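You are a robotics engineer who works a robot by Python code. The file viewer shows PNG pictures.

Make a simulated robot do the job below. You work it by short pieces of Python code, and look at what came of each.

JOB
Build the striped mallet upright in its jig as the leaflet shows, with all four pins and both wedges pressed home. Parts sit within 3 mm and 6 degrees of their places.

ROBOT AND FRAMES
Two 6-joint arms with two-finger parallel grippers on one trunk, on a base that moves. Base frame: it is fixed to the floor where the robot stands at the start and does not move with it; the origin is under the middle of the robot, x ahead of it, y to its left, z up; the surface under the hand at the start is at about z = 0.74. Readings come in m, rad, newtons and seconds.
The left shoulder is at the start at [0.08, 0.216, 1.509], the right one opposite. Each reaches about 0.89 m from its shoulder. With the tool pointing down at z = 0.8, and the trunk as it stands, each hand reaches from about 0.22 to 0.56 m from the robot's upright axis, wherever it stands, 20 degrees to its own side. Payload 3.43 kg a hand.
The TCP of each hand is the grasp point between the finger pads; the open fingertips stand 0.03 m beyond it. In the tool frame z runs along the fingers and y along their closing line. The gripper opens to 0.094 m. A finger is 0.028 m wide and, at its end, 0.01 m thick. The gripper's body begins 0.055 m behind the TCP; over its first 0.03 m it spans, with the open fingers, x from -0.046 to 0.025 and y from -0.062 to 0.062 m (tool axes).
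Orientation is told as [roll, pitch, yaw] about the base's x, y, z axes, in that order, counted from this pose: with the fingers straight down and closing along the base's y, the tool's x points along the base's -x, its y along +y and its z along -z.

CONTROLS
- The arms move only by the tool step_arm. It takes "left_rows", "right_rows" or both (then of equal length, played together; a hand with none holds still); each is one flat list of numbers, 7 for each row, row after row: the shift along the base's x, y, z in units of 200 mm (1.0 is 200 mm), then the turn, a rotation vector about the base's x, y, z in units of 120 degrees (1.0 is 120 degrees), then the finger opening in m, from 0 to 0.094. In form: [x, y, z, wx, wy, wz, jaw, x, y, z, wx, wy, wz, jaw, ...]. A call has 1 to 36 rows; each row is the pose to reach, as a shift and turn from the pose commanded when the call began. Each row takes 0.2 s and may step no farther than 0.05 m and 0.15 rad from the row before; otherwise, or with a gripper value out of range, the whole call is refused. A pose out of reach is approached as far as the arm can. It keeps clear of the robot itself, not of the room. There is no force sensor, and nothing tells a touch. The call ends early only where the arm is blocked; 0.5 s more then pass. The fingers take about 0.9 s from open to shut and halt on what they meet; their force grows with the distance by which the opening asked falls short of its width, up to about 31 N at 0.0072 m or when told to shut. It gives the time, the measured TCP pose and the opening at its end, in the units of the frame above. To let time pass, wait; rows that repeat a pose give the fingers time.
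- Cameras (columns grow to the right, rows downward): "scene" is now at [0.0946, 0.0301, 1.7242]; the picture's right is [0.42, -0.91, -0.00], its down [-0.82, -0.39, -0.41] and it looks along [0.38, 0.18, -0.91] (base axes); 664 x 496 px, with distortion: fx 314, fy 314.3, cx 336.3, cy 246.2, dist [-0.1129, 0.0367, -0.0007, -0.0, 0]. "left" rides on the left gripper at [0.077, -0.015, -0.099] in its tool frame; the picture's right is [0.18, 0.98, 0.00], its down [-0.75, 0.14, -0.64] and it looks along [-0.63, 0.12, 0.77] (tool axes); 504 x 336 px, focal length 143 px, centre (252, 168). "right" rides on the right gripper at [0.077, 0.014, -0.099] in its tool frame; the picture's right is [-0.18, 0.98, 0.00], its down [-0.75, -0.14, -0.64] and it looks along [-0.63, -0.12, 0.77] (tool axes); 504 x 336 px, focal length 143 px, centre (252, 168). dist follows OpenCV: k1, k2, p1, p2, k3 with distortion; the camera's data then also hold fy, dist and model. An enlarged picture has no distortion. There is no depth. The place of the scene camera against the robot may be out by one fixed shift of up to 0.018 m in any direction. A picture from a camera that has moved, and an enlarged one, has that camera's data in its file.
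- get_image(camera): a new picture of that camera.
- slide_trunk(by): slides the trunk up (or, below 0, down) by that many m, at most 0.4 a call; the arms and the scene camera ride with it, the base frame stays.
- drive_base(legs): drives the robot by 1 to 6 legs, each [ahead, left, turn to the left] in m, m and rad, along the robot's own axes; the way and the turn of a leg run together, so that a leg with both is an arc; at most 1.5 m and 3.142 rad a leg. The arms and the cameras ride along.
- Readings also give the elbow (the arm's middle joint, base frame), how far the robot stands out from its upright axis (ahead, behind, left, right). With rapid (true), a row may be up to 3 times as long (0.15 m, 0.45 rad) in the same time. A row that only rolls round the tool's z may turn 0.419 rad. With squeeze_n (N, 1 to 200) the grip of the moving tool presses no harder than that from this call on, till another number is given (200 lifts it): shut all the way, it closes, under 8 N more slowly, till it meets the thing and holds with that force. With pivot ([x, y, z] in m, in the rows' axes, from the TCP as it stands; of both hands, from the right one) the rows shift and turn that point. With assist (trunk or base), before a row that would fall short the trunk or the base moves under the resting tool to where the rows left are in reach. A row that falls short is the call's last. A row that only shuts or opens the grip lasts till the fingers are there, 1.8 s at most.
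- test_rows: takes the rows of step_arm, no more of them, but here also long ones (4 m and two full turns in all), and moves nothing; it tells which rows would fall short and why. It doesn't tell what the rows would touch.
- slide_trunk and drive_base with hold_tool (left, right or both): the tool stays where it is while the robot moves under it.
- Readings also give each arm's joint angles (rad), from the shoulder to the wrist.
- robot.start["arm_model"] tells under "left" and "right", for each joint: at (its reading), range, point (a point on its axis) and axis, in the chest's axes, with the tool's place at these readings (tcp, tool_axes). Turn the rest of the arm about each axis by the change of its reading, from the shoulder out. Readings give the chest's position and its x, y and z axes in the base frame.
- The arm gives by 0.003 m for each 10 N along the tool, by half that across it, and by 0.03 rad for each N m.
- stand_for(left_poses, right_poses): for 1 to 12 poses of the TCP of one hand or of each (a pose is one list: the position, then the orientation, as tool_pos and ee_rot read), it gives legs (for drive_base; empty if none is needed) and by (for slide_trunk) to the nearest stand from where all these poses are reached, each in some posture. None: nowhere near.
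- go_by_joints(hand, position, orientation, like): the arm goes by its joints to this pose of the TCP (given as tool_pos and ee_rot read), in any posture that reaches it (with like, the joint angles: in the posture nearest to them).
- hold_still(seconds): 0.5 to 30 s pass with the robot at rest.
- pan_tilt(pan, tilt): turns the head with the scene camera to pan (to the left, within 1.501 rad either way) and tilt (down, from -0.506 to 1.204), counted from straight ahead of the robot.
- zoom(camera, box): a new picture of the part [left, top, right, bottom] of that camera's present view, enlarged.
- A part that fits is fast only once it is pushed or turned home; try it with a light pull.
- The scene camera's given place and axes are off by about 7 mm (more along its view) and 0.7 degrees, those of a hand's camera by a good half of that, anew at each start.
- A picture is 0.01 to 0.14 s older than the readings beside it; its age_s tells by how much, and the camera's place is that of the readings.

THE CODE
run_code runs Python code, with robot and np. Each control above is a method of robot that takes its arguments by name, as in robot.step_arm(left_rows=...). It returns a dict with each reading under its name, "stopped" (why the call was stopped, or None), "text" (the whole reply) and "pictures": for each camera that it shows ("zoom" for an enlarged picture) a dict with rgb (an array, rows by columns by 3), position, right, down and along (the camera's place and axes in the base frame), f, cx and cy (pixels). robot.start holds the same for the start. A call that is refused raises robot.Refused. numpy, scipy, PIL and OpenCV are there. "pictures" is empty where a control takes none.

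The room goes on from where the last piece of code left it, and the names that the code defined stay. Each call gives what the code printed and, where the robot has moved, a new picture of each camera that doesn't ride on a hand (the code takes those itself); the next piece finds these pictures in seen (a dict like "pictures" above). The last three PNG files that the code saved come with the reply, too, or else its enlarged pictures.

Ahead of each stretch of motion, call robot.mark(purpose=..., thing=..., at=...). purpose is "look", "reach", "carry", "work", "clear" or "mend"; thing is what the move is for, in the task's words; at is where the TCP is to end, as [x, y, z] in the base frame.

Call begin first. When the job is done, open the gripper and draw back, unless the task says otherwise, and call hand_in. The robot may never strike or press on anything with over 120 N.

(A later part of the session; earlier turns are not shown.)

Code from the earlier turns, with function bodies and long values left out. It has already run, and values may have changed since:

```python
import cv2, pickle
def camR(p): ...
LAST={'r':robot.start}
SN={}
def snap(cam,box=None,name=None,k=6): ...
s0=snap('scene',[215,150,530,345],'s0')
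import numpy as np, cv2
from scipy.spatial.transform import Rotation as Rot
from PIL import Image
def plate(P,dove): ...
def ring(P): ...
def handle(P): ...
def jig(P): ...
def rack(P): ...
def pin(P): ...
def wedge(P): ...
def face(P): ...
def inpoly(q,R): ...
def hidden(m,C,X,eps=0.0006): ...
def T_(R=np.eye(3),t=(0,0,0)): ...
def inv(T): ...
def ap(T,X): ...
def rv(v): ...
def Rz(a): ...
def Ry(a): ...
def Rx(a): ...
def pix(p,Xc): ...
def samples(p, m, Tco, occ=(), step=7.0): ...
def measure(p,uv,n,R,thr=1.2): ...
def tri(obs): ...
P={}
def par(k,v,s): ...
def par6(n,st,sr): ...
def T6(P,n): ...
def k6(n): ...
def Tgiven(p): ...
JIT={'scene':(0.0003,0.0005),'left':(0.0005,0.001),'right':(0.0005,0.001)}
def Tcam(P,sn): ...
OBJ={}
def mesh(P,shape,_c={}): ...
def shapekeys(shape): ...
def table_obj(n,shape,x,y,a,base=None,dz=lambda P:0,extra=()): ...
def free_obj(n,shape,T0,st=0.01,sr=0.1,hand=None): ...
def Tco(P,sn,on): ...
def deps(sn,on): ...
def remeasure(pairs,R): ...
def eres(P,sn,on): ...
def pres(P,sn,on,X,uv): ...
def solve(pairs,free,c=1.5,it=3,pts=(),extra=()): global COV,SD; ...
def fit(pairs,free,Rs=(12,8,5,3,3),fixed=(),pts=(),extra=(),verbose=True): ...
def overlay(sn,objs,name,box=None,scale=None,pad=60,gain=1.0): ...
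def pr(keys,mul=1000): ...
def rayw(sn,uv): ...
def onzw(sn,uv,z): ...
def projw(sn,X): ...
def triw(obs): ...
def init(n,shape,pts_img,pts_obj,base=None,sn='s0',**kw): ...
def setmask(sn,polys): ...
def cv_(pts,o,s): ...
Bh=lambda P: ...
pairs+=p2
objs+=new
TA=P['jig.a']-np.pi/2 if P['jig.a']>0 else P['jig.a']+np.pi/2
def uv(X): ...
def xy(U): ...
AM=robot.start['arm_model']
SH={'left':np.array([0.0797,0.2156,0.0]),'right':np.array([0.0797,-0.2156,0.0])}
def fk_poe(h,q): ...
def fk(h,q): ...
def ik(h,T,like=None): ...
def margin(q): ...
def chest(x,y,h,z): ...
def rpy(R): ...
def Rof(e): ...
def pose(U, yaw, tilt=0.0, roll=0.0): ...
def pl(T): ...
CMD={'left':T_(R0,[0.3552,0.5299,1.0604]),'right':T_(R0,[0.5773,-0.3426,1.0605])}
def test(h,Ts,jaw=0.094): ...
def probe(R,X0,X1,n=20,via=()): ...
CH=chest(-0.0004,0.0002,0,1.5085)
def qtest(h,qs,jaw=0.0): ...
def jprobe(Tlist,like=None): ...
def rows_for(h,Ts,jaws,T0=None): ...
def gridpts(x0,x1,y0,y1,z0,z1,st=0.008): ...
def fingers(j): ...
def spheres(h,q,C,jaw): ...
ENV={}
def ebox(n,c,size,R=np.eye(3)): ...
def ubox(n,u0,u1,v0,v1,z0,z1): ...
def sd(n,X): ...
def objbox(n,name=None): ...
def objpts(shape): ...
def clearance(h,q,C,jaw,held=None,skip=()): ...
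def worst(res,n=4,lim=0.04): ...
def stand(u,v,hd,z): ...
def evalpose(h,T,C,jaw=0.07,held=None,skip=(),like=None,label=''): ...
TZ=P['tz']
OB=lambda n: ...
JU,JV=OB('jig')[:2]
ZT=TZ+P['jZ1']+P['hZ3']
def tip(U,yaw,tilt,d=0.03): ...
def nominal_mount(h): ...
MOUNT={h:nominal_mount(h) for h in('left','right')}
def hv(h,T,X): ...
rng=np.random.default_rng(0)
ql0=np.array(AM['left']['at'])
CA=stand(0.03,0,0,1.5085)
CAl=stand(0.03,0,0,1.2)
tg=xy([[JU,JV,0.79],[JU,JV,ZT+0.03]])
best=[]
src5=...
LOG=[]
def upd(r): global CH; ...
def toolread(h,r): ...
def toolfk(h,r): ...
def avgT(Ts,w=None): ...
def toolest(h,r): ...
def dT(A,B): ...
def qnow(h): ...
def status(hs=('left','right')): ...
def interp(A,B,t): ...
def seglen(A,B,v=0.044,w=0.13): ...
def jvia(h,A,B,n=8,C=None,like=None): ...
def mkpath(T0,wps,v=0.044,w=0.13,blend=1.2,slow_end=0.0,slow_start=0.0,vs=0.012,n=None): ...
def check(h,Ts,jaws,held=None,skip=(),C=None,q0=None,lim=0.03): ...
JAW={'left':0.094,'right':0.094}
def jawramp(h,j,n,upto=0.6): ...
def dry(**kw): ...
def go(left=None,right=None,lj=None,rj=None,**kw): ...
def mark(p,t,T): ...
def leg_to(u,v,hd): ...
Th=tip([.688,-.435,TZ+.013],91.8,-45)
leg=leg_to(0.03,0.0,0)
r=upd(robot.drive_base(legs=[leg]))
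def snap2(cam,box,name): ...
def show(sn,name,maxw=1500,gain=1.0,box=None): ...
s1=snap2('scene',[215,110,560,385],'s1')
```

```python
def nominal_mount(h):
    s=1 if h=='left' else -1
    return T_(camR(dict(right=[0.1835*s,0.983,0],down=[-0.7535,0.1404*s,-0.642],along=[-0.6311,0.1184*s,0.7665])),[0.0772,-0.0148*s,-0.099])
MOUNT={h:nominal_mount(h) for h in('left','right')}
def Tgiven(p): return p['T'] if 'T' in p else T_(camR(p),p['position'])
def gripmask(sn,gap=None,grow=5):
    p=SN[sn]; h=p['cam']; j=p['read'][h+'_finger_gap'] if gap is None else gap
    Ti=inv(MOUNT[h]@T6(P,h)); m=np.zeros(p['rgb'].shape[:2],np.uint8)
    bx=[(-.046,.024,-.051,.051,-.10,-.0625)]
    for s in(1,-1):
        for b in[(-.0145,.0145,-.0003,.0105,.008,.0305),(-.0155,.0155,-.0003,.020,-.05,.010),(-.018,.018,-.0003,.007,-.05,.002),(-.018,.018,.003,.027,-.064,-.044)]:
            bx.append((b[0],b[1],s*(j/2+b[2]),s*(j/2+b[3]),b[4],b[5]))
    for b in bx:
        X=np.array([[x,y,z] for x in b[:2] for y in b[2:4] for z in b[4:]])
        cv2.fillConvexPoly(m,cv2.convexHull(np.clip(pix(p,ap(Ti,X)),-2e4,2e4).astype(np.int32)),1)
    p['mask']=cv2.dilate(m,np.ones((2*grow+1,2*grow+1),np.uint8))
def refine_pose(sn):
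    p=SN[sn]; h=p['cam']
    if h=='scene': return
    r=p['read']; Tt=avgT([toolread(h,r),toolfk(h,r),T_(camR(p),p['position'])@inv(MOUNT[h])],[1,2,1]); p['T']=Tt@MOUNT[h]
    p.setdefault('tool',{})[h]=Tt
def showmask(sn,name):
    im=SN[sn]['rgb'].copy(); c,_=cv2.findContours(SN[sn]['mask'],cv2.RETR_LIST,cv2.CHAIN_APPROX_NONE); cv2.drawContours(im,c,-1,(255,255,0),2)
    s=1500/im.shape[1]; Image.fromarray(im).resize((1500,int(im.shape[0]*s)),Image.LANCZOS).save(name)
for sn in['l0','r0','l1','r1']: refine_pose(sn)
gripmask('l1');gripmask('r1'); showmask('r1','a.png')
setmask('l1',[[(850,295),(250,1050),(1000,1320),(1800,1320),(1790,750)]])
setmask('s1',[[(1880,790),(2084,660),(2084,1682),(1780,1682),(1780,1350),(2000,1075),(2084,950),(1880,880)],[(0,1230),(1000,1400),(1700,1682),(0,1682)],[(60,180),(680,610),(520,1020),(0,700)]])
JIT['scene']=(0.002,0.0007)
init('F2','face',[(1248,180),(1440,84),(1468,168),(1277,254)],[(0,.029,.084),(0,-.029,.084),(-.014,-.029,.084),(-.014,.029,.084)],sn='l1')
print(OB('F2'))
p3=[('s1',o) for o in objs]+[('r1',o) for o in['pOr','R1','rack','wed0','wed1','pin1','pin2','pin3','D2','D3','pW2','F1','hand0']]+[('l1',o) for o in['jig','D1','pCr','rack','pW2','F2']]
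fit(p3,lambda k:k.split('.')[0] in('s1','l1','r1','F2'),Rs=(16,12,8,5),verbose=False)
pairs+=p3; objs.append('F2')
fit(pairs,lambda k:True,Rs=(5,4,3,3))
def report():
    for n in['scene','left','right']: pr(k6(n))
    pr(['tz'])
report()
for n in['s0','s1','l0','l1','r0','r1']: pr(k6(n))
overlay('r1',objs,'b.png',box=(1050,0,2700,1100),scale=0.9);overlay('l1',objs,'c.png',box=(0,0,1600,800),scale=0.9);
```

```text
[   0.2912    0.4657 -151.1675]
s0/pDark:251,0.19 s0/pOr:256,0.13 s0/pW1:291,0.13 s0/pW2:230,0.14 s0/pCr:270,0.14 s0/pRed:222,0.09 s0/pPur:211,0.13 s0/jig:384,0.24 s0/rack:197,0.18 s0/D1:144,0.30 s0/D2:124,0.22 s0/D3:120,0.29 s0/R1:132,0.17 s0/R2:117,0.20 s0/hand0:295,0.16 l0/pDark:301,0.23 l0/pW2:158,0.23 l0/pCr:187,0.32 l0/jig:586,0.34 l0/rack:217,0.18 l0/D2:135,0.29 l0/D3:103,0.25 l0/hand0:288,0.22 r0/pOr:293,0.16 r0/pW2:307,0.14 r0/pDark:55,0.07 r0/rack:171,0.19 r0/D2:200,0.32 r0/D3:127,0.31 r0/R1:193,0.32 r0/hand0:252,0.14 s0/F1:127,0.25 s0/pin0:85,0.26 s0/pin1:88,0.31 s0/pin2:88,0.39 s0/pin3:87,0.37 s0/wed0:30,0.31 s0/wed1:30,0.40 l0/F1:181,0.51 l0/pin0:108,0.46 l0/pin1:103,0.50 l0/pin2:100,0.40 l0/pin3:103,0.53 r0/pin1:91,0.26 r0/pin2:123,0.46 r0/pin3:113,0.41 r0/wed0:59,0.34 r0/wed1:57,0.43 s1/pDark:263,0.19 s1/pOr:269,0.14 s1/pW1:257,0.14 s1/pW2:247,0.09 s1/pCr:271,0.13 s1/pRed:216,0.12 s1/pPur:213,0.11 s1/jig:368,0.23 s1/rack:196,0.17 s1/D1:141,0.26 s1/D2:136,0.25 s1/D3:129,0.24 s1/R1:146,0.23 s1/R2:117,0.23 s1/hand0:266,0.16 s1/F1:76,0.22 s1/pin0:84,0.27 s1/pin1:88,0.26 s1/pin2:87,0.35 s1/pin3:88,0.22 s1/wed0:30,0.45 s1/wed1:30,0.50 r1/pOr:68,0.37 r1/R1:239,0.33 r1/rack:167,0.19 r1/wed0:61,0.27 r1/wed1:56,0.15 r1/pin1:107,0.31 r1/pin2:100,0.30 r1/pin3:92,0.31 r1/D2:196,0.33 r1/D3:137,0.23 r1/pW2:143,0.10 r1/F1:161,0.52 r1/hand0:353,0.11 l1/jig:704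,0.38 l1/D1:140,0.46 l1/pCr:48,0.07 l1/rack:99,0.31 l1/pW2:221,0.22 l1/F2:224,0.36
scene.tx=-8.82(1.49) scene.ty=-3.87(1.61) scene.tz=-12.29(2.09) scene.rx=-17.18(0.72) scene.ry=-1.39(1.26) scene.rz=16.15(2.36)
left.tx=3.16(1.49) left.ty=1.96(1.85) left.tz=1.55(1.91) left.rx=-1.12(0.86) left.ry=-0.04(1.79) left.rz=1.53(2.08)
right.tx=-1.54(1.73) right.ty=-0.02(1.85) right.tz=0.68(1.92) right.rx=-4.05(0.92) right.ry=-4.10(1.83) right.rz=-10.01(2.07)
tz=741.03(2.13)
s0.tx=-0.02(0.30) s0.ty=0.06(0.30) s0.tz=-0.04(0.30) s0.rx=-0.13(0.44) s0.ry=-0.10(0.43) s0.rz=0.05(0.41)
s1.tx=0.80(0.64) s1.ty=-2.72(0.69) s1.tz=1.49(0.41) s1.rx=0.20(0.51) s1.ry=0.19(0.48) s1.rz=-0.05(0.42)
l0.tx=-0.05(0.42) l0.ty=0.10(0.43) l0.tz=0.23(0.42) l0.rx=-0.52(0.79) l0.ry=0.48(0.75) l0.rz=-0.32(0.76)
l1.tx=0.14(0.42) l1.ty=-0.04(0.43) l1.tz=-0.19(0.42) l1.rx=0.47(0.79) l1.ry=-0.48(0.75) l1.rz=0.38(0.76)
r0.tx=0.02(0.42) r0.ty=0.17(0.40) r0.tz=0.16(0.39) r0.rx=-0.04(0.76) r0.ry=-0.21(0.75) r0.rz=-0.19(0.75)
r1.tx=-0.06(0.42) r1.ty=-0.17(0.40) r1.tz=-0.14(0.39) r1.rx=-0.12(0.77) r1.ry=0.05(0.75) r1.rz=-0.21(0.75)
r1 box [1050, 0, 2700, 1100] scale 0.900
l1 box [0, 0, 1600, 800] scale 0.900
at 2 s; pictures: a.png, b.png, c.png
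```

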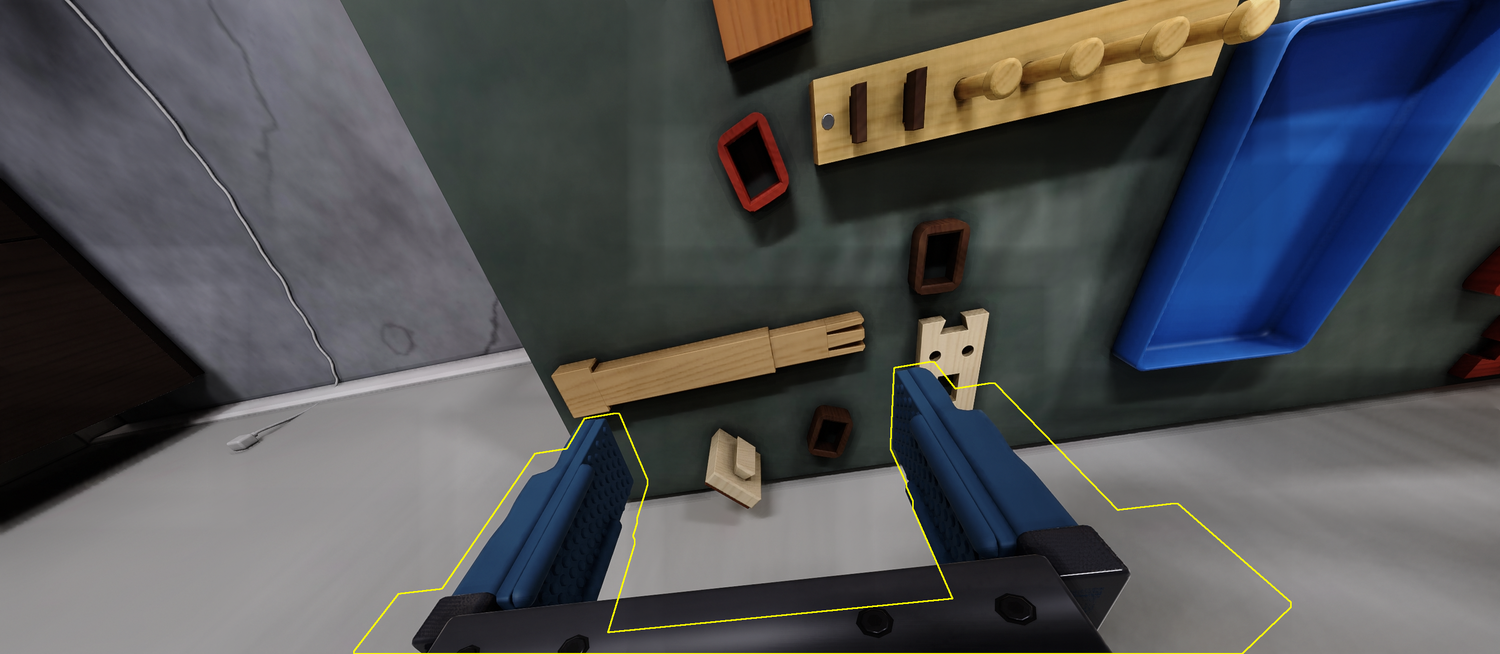

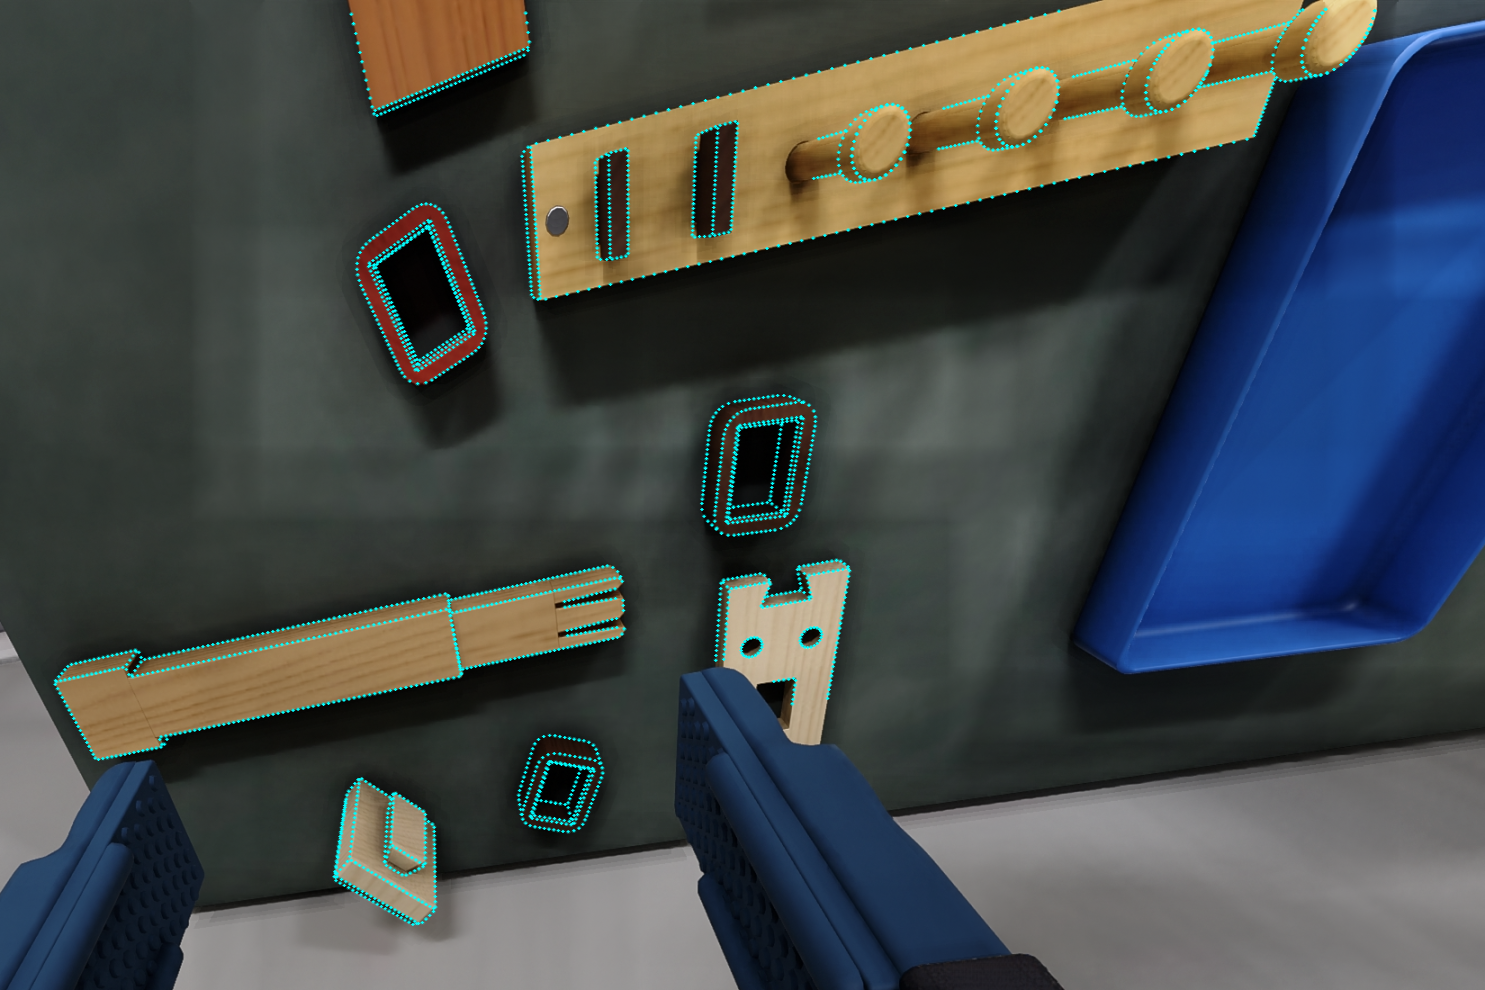

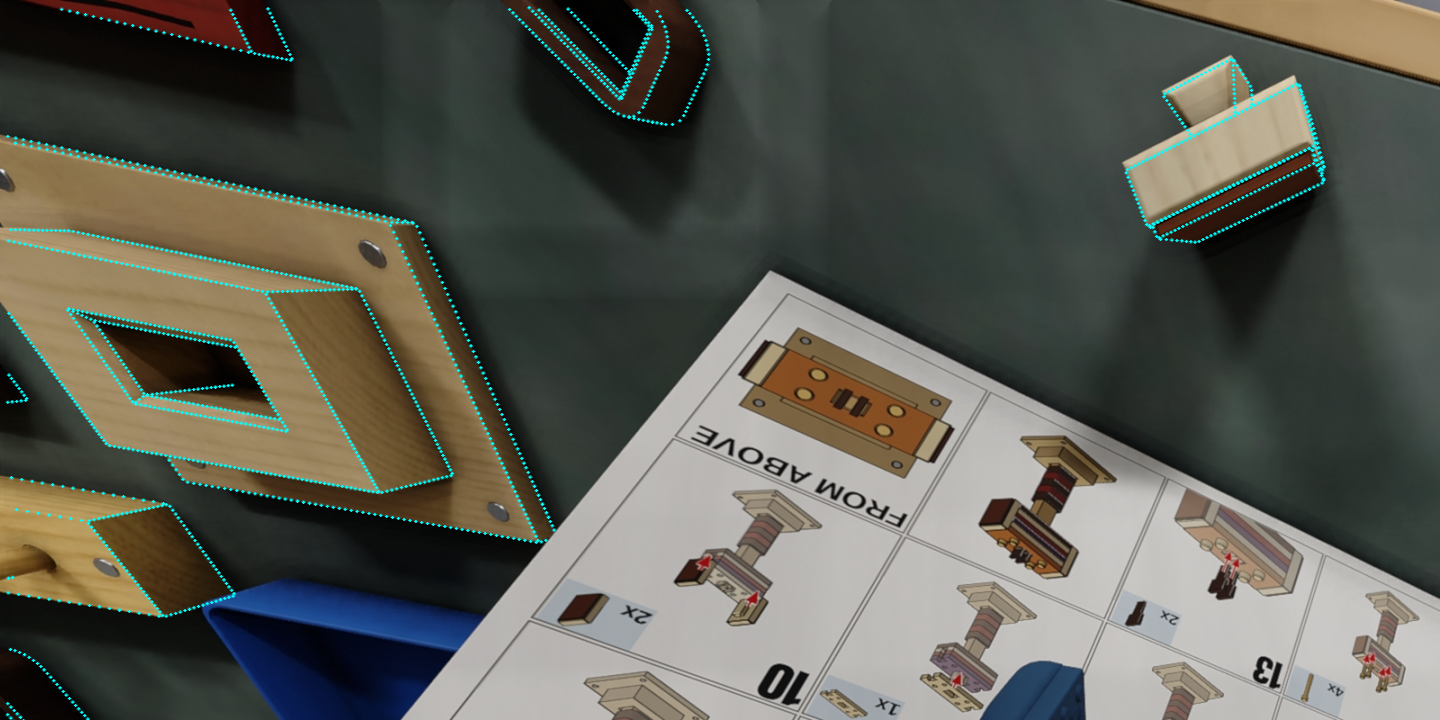

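```python
def refresh_env():
    global TZ,TA,JU,JV,ZT
    TZ=P['tz']; JU,JV=OB('jig')[:2]; ZT=TZ+P['jZ1']+P['hZ3']
    for o in objs:
        if o in ONTABLE: objbox(o)
        else: ENV.pop(o,None)
ONTABLE=set(objs); ubox('table',0.258,0.85,-0.586,0.71,TZ-0.04,TZ); ubox('bench',0.25,0.85,0.73,1.5,TZ-0.04,TZ+0.08); ubox('tools',0.28,0.85,0.8,1.5,TZ,TZ+0.25); refresh_env()
def handle_grasp():
    Th=OBJ['hand0']['T'](P); X=ap(Th,[0,0,0.132]); U=uv(X); U[2]=TZ+0.0135
    T=tip(U,OB('hand0')[2],-45); return T
def up(T,d): T=T.copy(); T[2,3]+=d; return T
Tg=handle_grasp(); print(uv(Tg[:3,3]))
Tpre=up(Tg,0.085+0.29)
R_=mkpath(CMD['right'],jvia('right',CMD['right'],Tpre))
ql=qnow('left').copy(); ql[0]=1.5; ql[5]=-1.96; ql[3]=1.745
L_=mkpath(CMD['left'],jvia('left',CMD['left'],CH@fk('left',ql)[0]),n=len(R_))
check('right',R_,[0.07]*99); check('left',L_,[0.094]*99); dry(left=L_,right=R_)
Cl=up(CH,-0.29); evalpose('left',up(L_[-1],-0.29),Cl,0.094); evalpose('right',up(Tpre,-0.29),Cl,0.06); evalpose('right',Tg,Cl,0.06)
```

```text
[ 0.6876 -0.4054  0.7757]
right 16 rows; margin 0.13 j5 @0 dq 0.12 Dmax 0.611 qend [ 0.07  0.68  1.15 -0.79 -1.68 -1.83] | 
left 16 rows; margin -0.00 j5 @0 dq 0.05 Dmax 0.495 qend [ 1.5   0.22  1.74 -0.   -1.96 -0.85] | 
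every row is in reach
 q [ 1.5   0.22  1.74 -0.   -1.96 -0.85] D 0.495 margin 0.05(j5) 
 q [ 0.07  0.68  1.15 -0.79 -1.68 -1.83] D 0.611 margin 0.33(j5) fing-F1:31
 q [ 0.07  0.68  0.89 -0.78 -1.49 -1.64] D 0.646 margin 0.52(j5) fing-table:3 fing-hand0:6 body-hand0:18 fing-F1:23
at 2 s; pictures: scene
```

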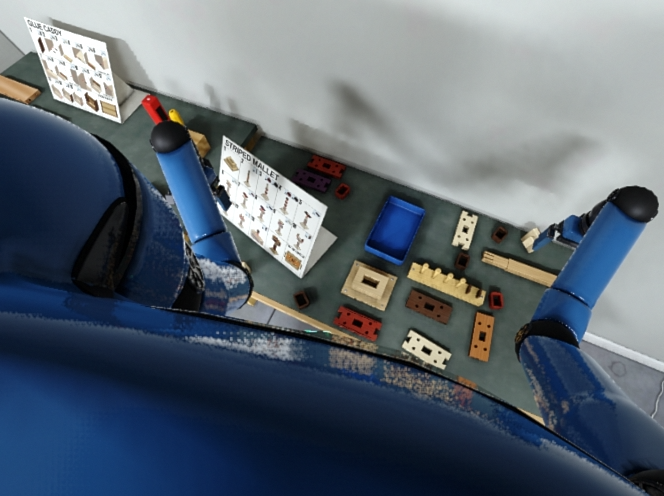

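```python
mark('reach','handle',Tg)
go(left=L_,right=R_,rj=0.058); status()
def hs(h,name,box=(0,0,504,220)):
    snap2(h,list(box),name); refine_pose(name); gripmask(name); return SN[name]
hs('right','r2'); hs('left','l2')
r=upd(robot.slide_trunk(by=-0.29)); status()
hs('right','r3'); snap2('scene',[330,200,664,440],'s3')
show('r2','a.png');show('r3','b.png');show('s3','c.png')
```

```text
left end - aim [-0.2  0.9  0.1  0.7 -2.6 -2.8] gap 0.094
right end - aim [-1.1  1.  -0.1  5.7 -0.7  2.4] gap 0.058
t 5.1 base uv [ 0.0329 -0.0018] hd -0.00 chest [0.0302, 0.0103, 1.5094]
left uvz [0.1444 0.637  1.0458] gap 0.094 q [ 1.499  0.218  1.745  0.003 -1.96  -0.85 ] read-fk [-1.1 -0.1 -0.4  1.8  0.7 -0. ]
right uvz [ 0.6869 -0.4041  1.1507] gap 0.058 q [ 0.073  0.679  1.154 -0.78  -1.679 -1.831] read-fk [ 0.4 -0.2 -2.3  0.6 -0.1  1.1]
t 9.0 base uv [ 0.0329 -0.0018] hd -0.00 chest [0.0318, 0.0105, 1.2178]
left uvz [0.1455 0.6373 0.7559] gap 0.094 q [ 1.499  0.22   1.749  0.002 -1.963 -0.85 ] read-fk [-1.4 -0.4 -1.1  0.4  0.4 -0.4]
right uvz [ 0.6883 -0.4041  0.8618] gap 0.058 q [ 0.073  0.681  1.155 -0.78  -1.681 -1.831] read-fk [-0.8  0.1  0.8  1.   1.4 -1.6]
r2 scale 0.4960 (1320, 3024, 3)
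r3 scale 0.4960 (1320, 3024, 3)
s3 scale 0.6900 (1573, 2174, 3)
at 9 s; pictures: scene, a.png, b.png, c.png
```

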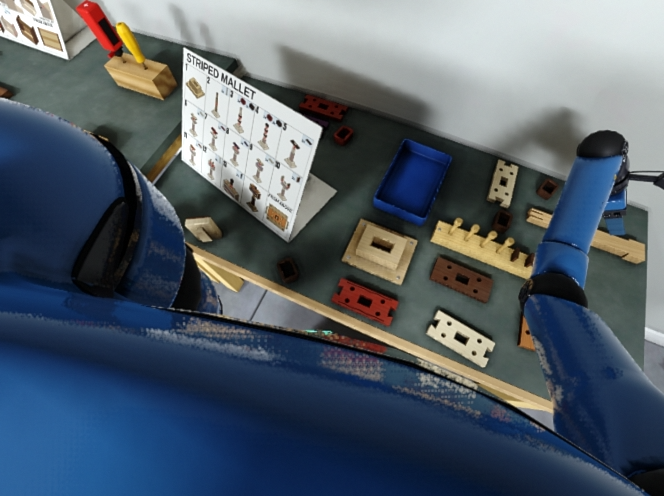

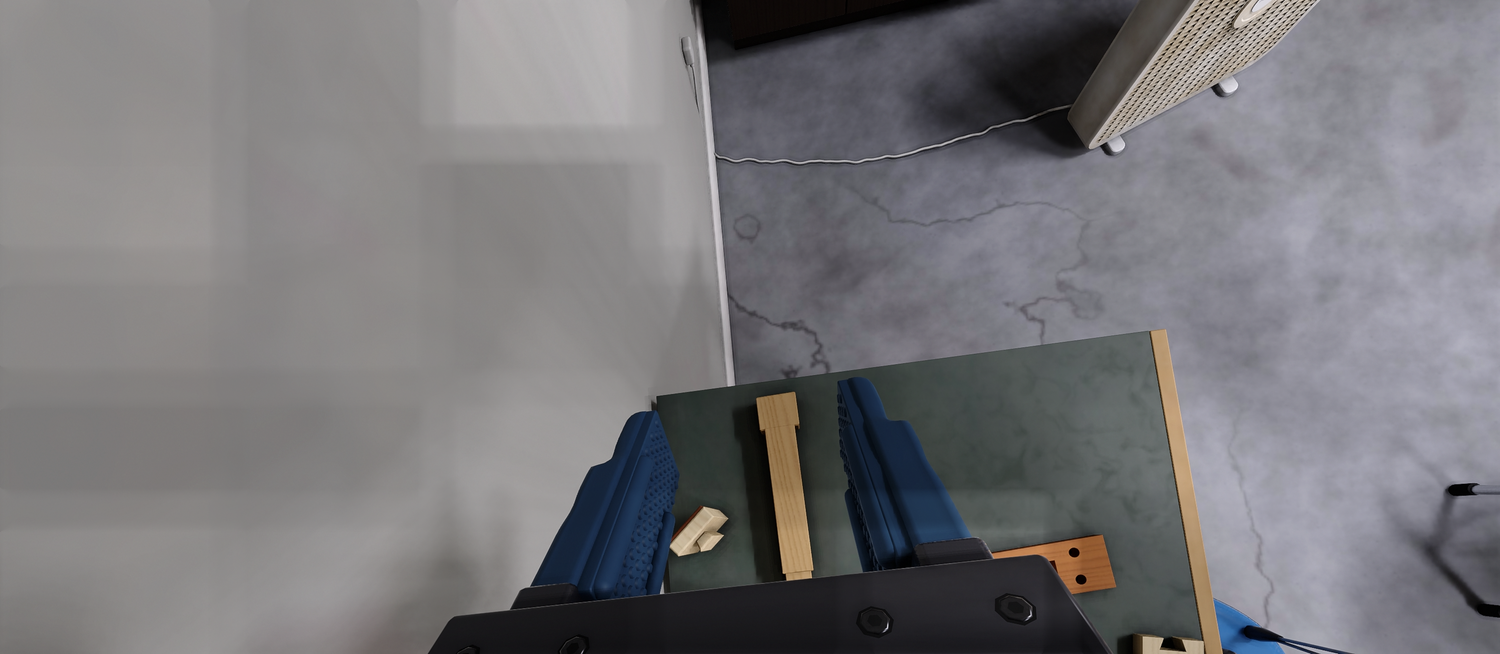

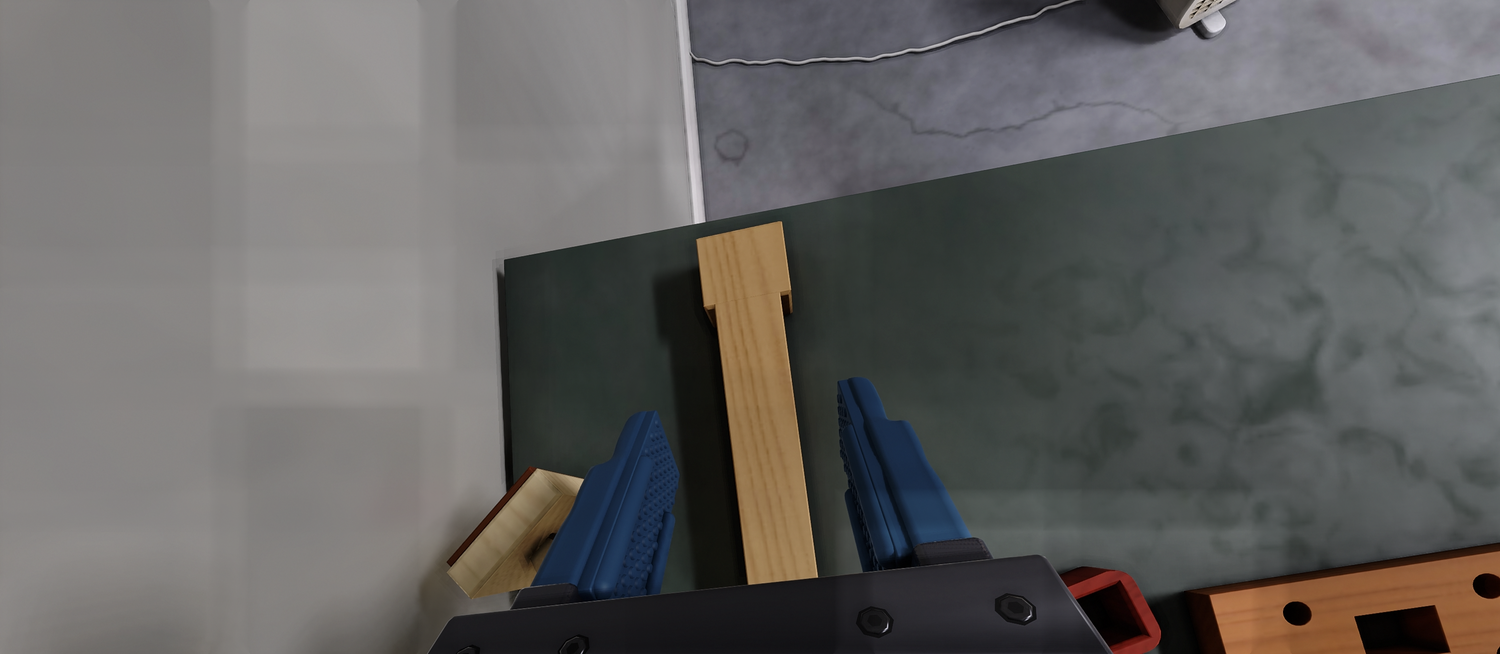

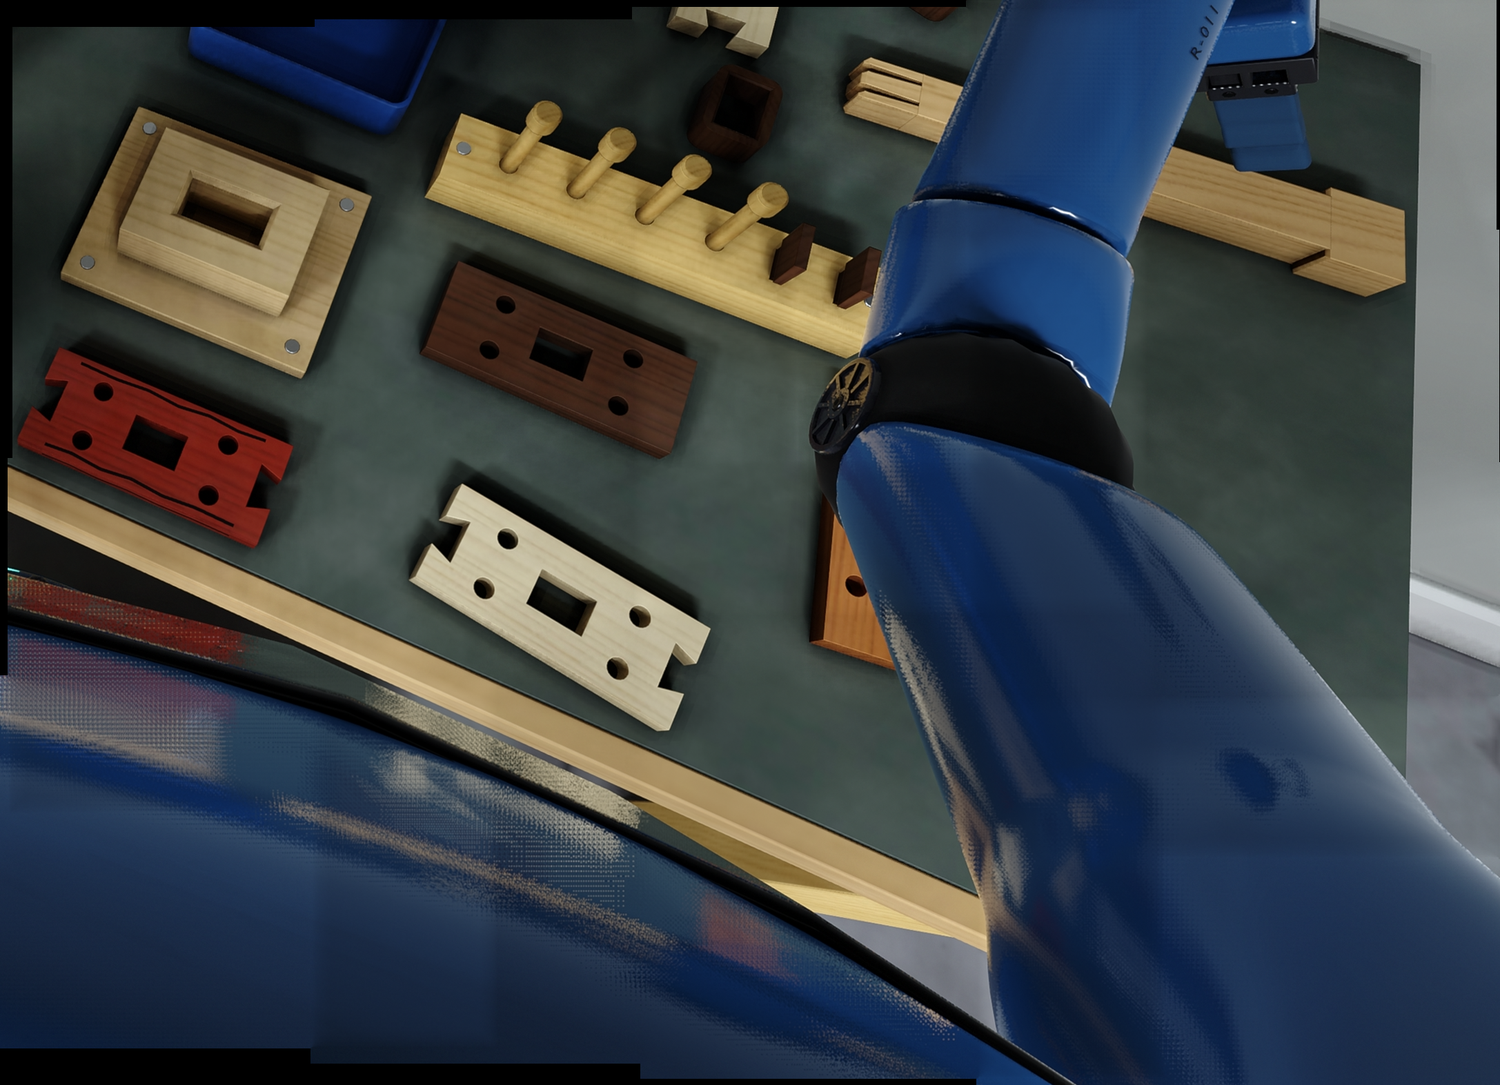

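```python
def bluemask(sn,grow=6):
    im=SN[sn]['rgb'].astype(int); m=((im[...,2]>im[...,0]*1.5+10)&(im[...,2]>im[...,1]*1.15)).astype(np.uint8)
    m=cv2.morphologyEx(m,cv2.MORPH_OPEN,np.ones((3,3),np.uint8)); m=cv2.dilate(m,np.ones((2*grow+1,2*grow+1),np.uint8))
    SN[sn]['mask']=np.maximum(m,SN[sn].get('mask',m))
bluemask('s3'); setmask('s3',[[(1160,470),(1650,470),(2174,1573),(1400,1573)]])
def vis(sn,cands,minn=40):
    out=[]
    for o in cands:
        if len(samples(SN[sn],mesh(P,OBJ[o]['shape']),Tco(P,sn,o))[0])>=minn: out.append((sn,o))
    return out
p4=vis('s3',[o for o in objs if o not in('R1','F1')])+vis('r2',['hand0','F1','pOr','pW1'])+vis('r3',['hand0','F1','pOr','R1'])+vis('l2',['F2','D1','jig'])
print(p4)
fit(p4,lambda k:k.split('.')[0] in('s3','r2','r3','l2'),Rs=(20,14,8,5),verbose=False)
fit(p4,lambda k:True,Rs=(8,5,4,3),fixed=pairs); pairs+=p4; report()
for n in['s3','r2','r3','l2']: pr(k6(n))
show('l2','a.png'); show('r3','b.png',gain=1.8,box=(1000,700,2050,1250)); overlay('r3',objs,'c.png',box=(850,400,3024,1320))
```

```text
[('s3', 'pDark'), ('s3', 'pOr'), ('s3', 'pW1'), ('s3', 'pW2'), ('s3', 'pCr'), ('s3', 'jig'), ('s3', 'rack'), ('s3', 'D2'), ('s3', 'hand0'), ('s3', 'pin0'), ('s3', 'pin1'), ('s3', 'pin2'), ('s3', 'pin3'), ('s3', 'wed0'), ('s3', 'wed1'), ('r2', 'hand0'), ('r2', 'F1'), ('r2', 'pW1'), ('r3', 'hand0'), ('r3', 'F1'), ('r3', 'pOr'), ('r3', 'R1'), ('l2', 'F2')]
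s3/pDark:340,0.22 s3/pOr:99,0.24 s3/pW1:406,0.18 s3/pW2:81,0.20 s3/pCr:350,0.17 s3/jig:518,0.23 s3/rack:187,0.13 s3/D2:169,0.47 s3/hand0:294,0.16 s3/pin0:96,0.37 s3/pin1:94,0.36 s3/pin2:98,0.33 s3/pin3:98,0.32 s3/wed0:49,0.75 s3/wed1:48,0.60 r2/hand0:134,0.08 r2/F1:92,0.49 r2/pW1:47,0.16 r3/hand0:192,0.35 r3/F1:141,0.54 r3/pOr:229,0.33 r3/R1:64,0.25 l2/F2:257,0.94
scene.tx=-8.73(0.93) scene.ty=-3.96(0.84) scene.tz=-9.57(1.40) scene.rx=-17.25(0.60) scene.ry=-1.90(0.68) scene.rz=13.24(0.99)
left.tx=3.00(0.80) left.ty=0.83(1.04) left.tz=2.62(1.46) left.rx=-1.23(0.82) left.ry=2.08(1.03) left.rz=-0.75(1.07)
right.tx=0.19(0.55) right.ty=-0.04(0.59) right.tz=3.03(1.55) right.rx=-4.72(0.76) right.ry=-3.43(0.72) right.rz=-12.42(1.05)
tz=739.18(1.68)
s3.tx=0.95(0.56) s3.ty=-2.11(0.59) s3.tz=1.38(0.48) s3.rx=0.13(0.50) s3.ry=0.29(0.49) s3.rz=-0.05(0.38)
r2.tx=0.03(0.41) r2.ty=-0.04(0.42) r2.tz=0.04(0.38) r2.rx=-0.15(0.81) r2.ry=0.24(0.77) r2.rz=0.37(0.59)
r3.tx=0.16(0.39) r3.ty=-0.15(0.40) r3.tz=0.02(0.34) r3.rx=-0.22(0.82) r3.ry=-1.20(0.74) r3.rz=0.13(0.57)
l2.tx=-0.25(0.45) l2.ty=0.48(0.44) l2.tz=0.05(0.46) l2.rx=-0.29(0.91) l2.ry=-0.12(0.93) l2.rz=-0.64(0.95)
l2 scale 0.4960 (1320, 3024, 3)
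r3 scale 1.4286 (550, 1050, 3)
r3 box [850, 400, 3024, 1320] scale 0.644
at 9 s; pictures: a.png, b.png, c.png
```

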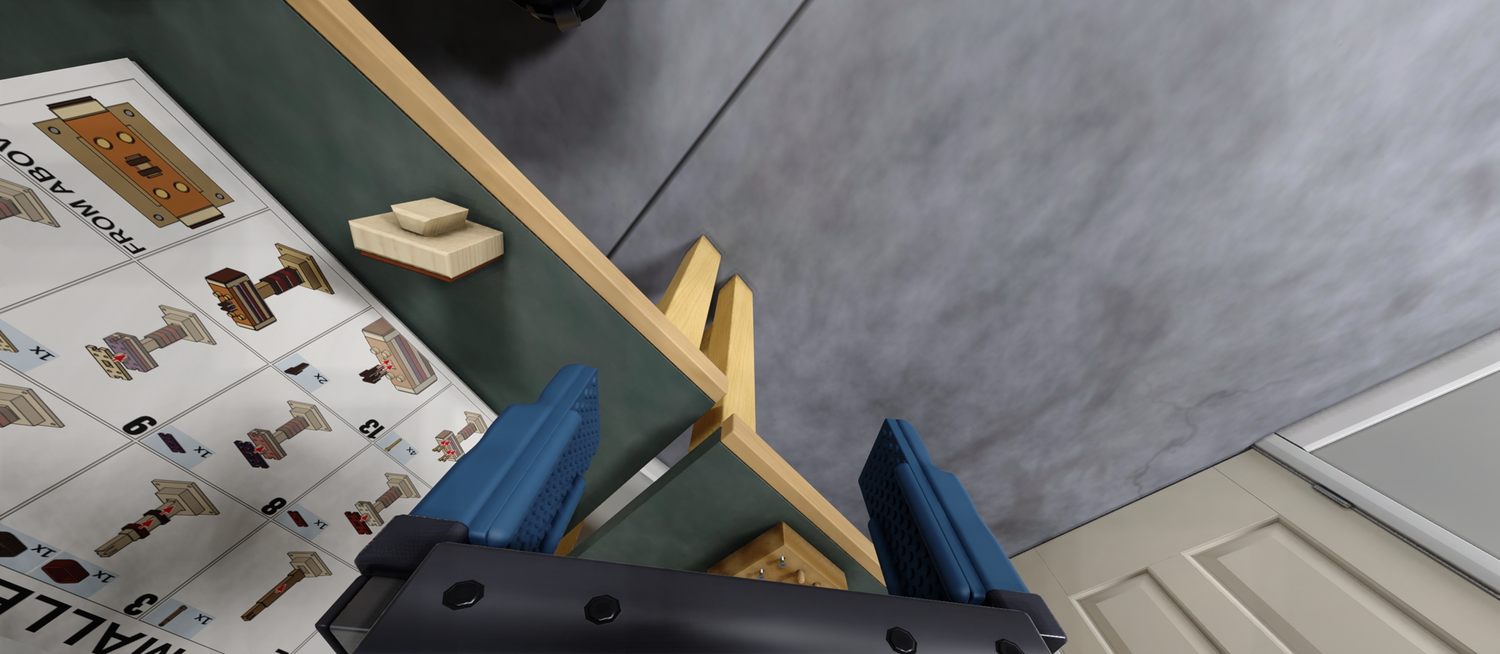

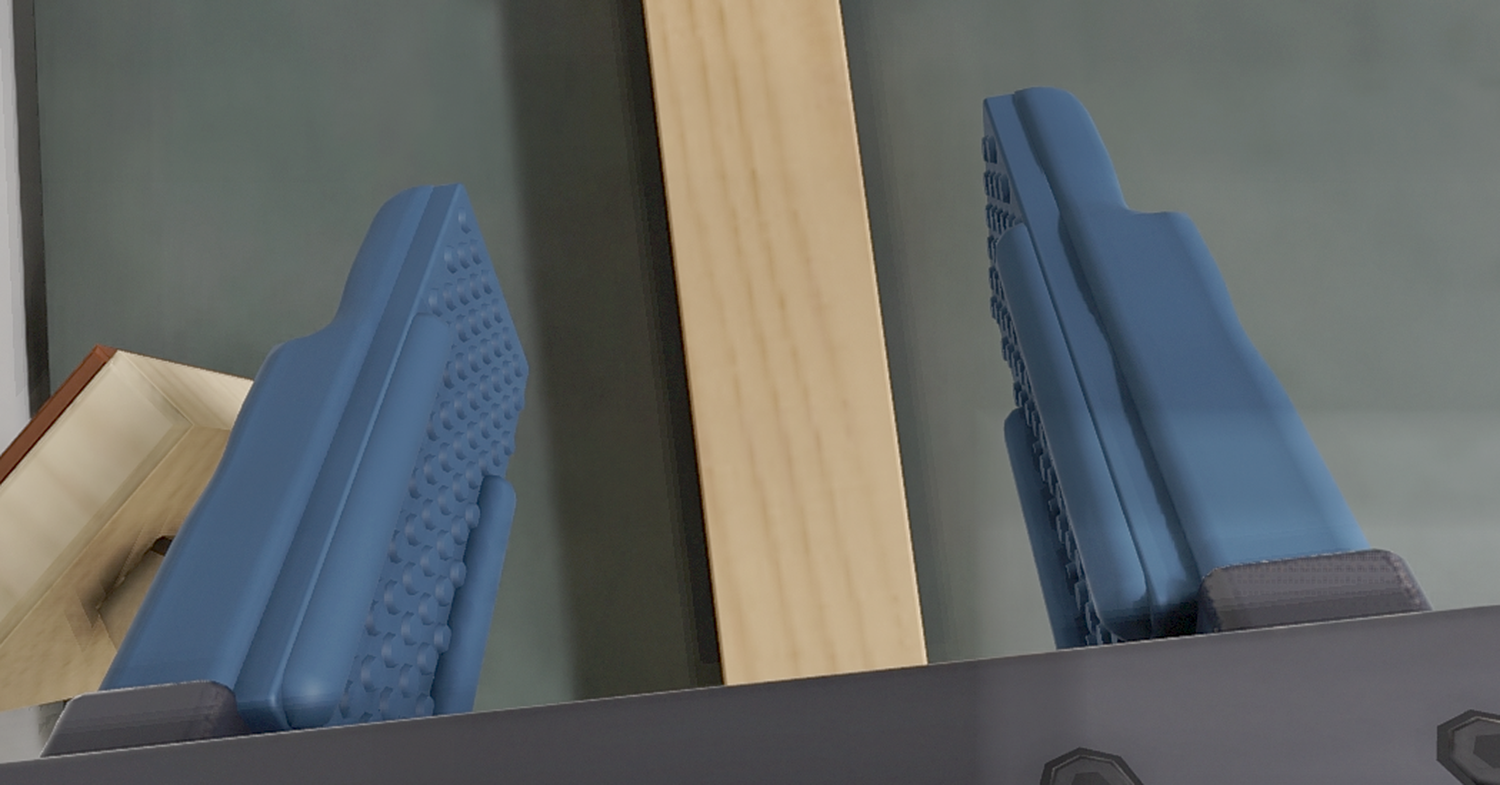

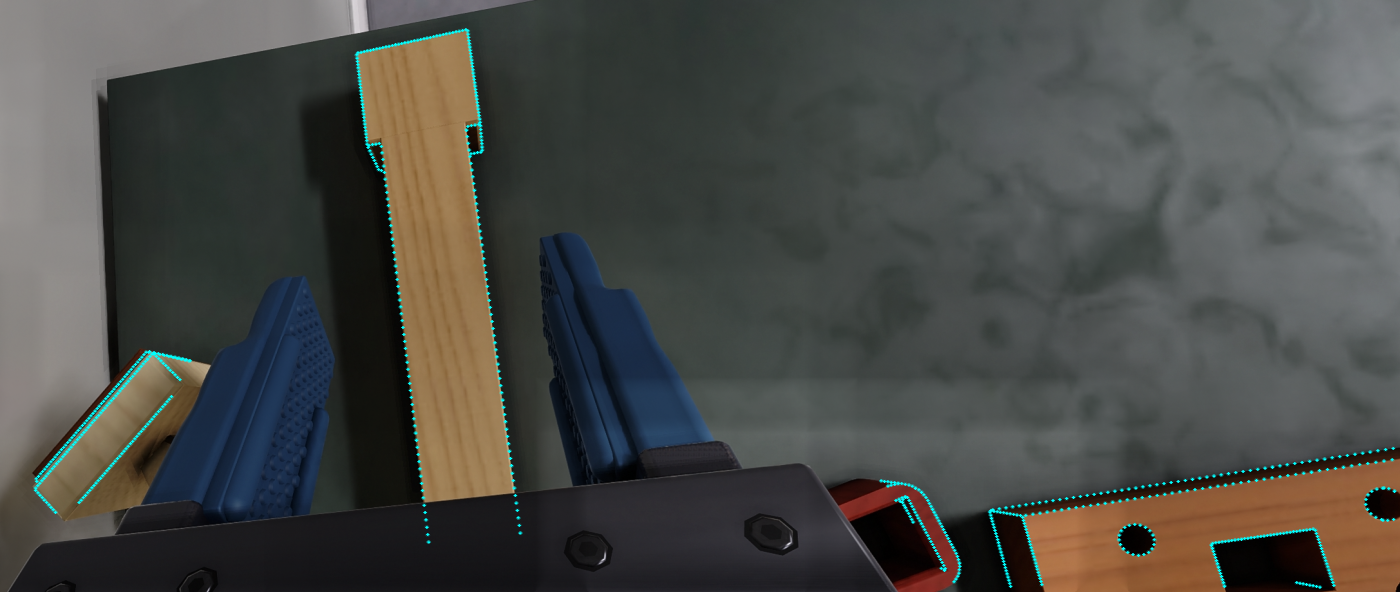

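```python
def ray_tool(sn,uv_):
    p=SN[sn];T=MOUNT[p['cam']]@T6(P,p['cam']);u=np.asarray(uv_,float)
    d=np.stack([(u[...,0]-p['cx'])/p['f'],(u[...,1]-p['cy'])/p['f'],np.ones(u.shape[:-1])],-1)@T[:3,:3].T
    return T[:3,3],d
def on_tool(sn,uv_,ax,val):
    c,d=ray_tool(sn,uv_); return c+d*((val-c[ax])/d[...,ax])[...,None]
pts=cv_([(460,184),(985,99),(528,370)],(1000,700),1.4286)
print(on_tool('r3',pts,2,0.03)*1000)
def two(sn,b1,b2,name,g=1.8,s=3):
    im=np.hstack([SN[sn]['rgb'][b[1]:b[1]+250,b[0]:b[0]+220] for b in(b1,b2)]); im=(255*(im/255.)**(1/g)).astype(np.uint8)
    Image.fromarray(im).resize((440*s,250*s),Image.BICUBIC).save(name)
two('r1',(1100,800),(1750,700),'a.png'); two('l2',(1050,700),(1680,800),'b.png')
```

```text
[[ 13.3135 -29.6214  30.    ]
 [ 13.4271  30.2412  30.    ]
 [-13.8517 -29.4328  30.    ]]
at 9 s; pictures: a.png, b.png
```

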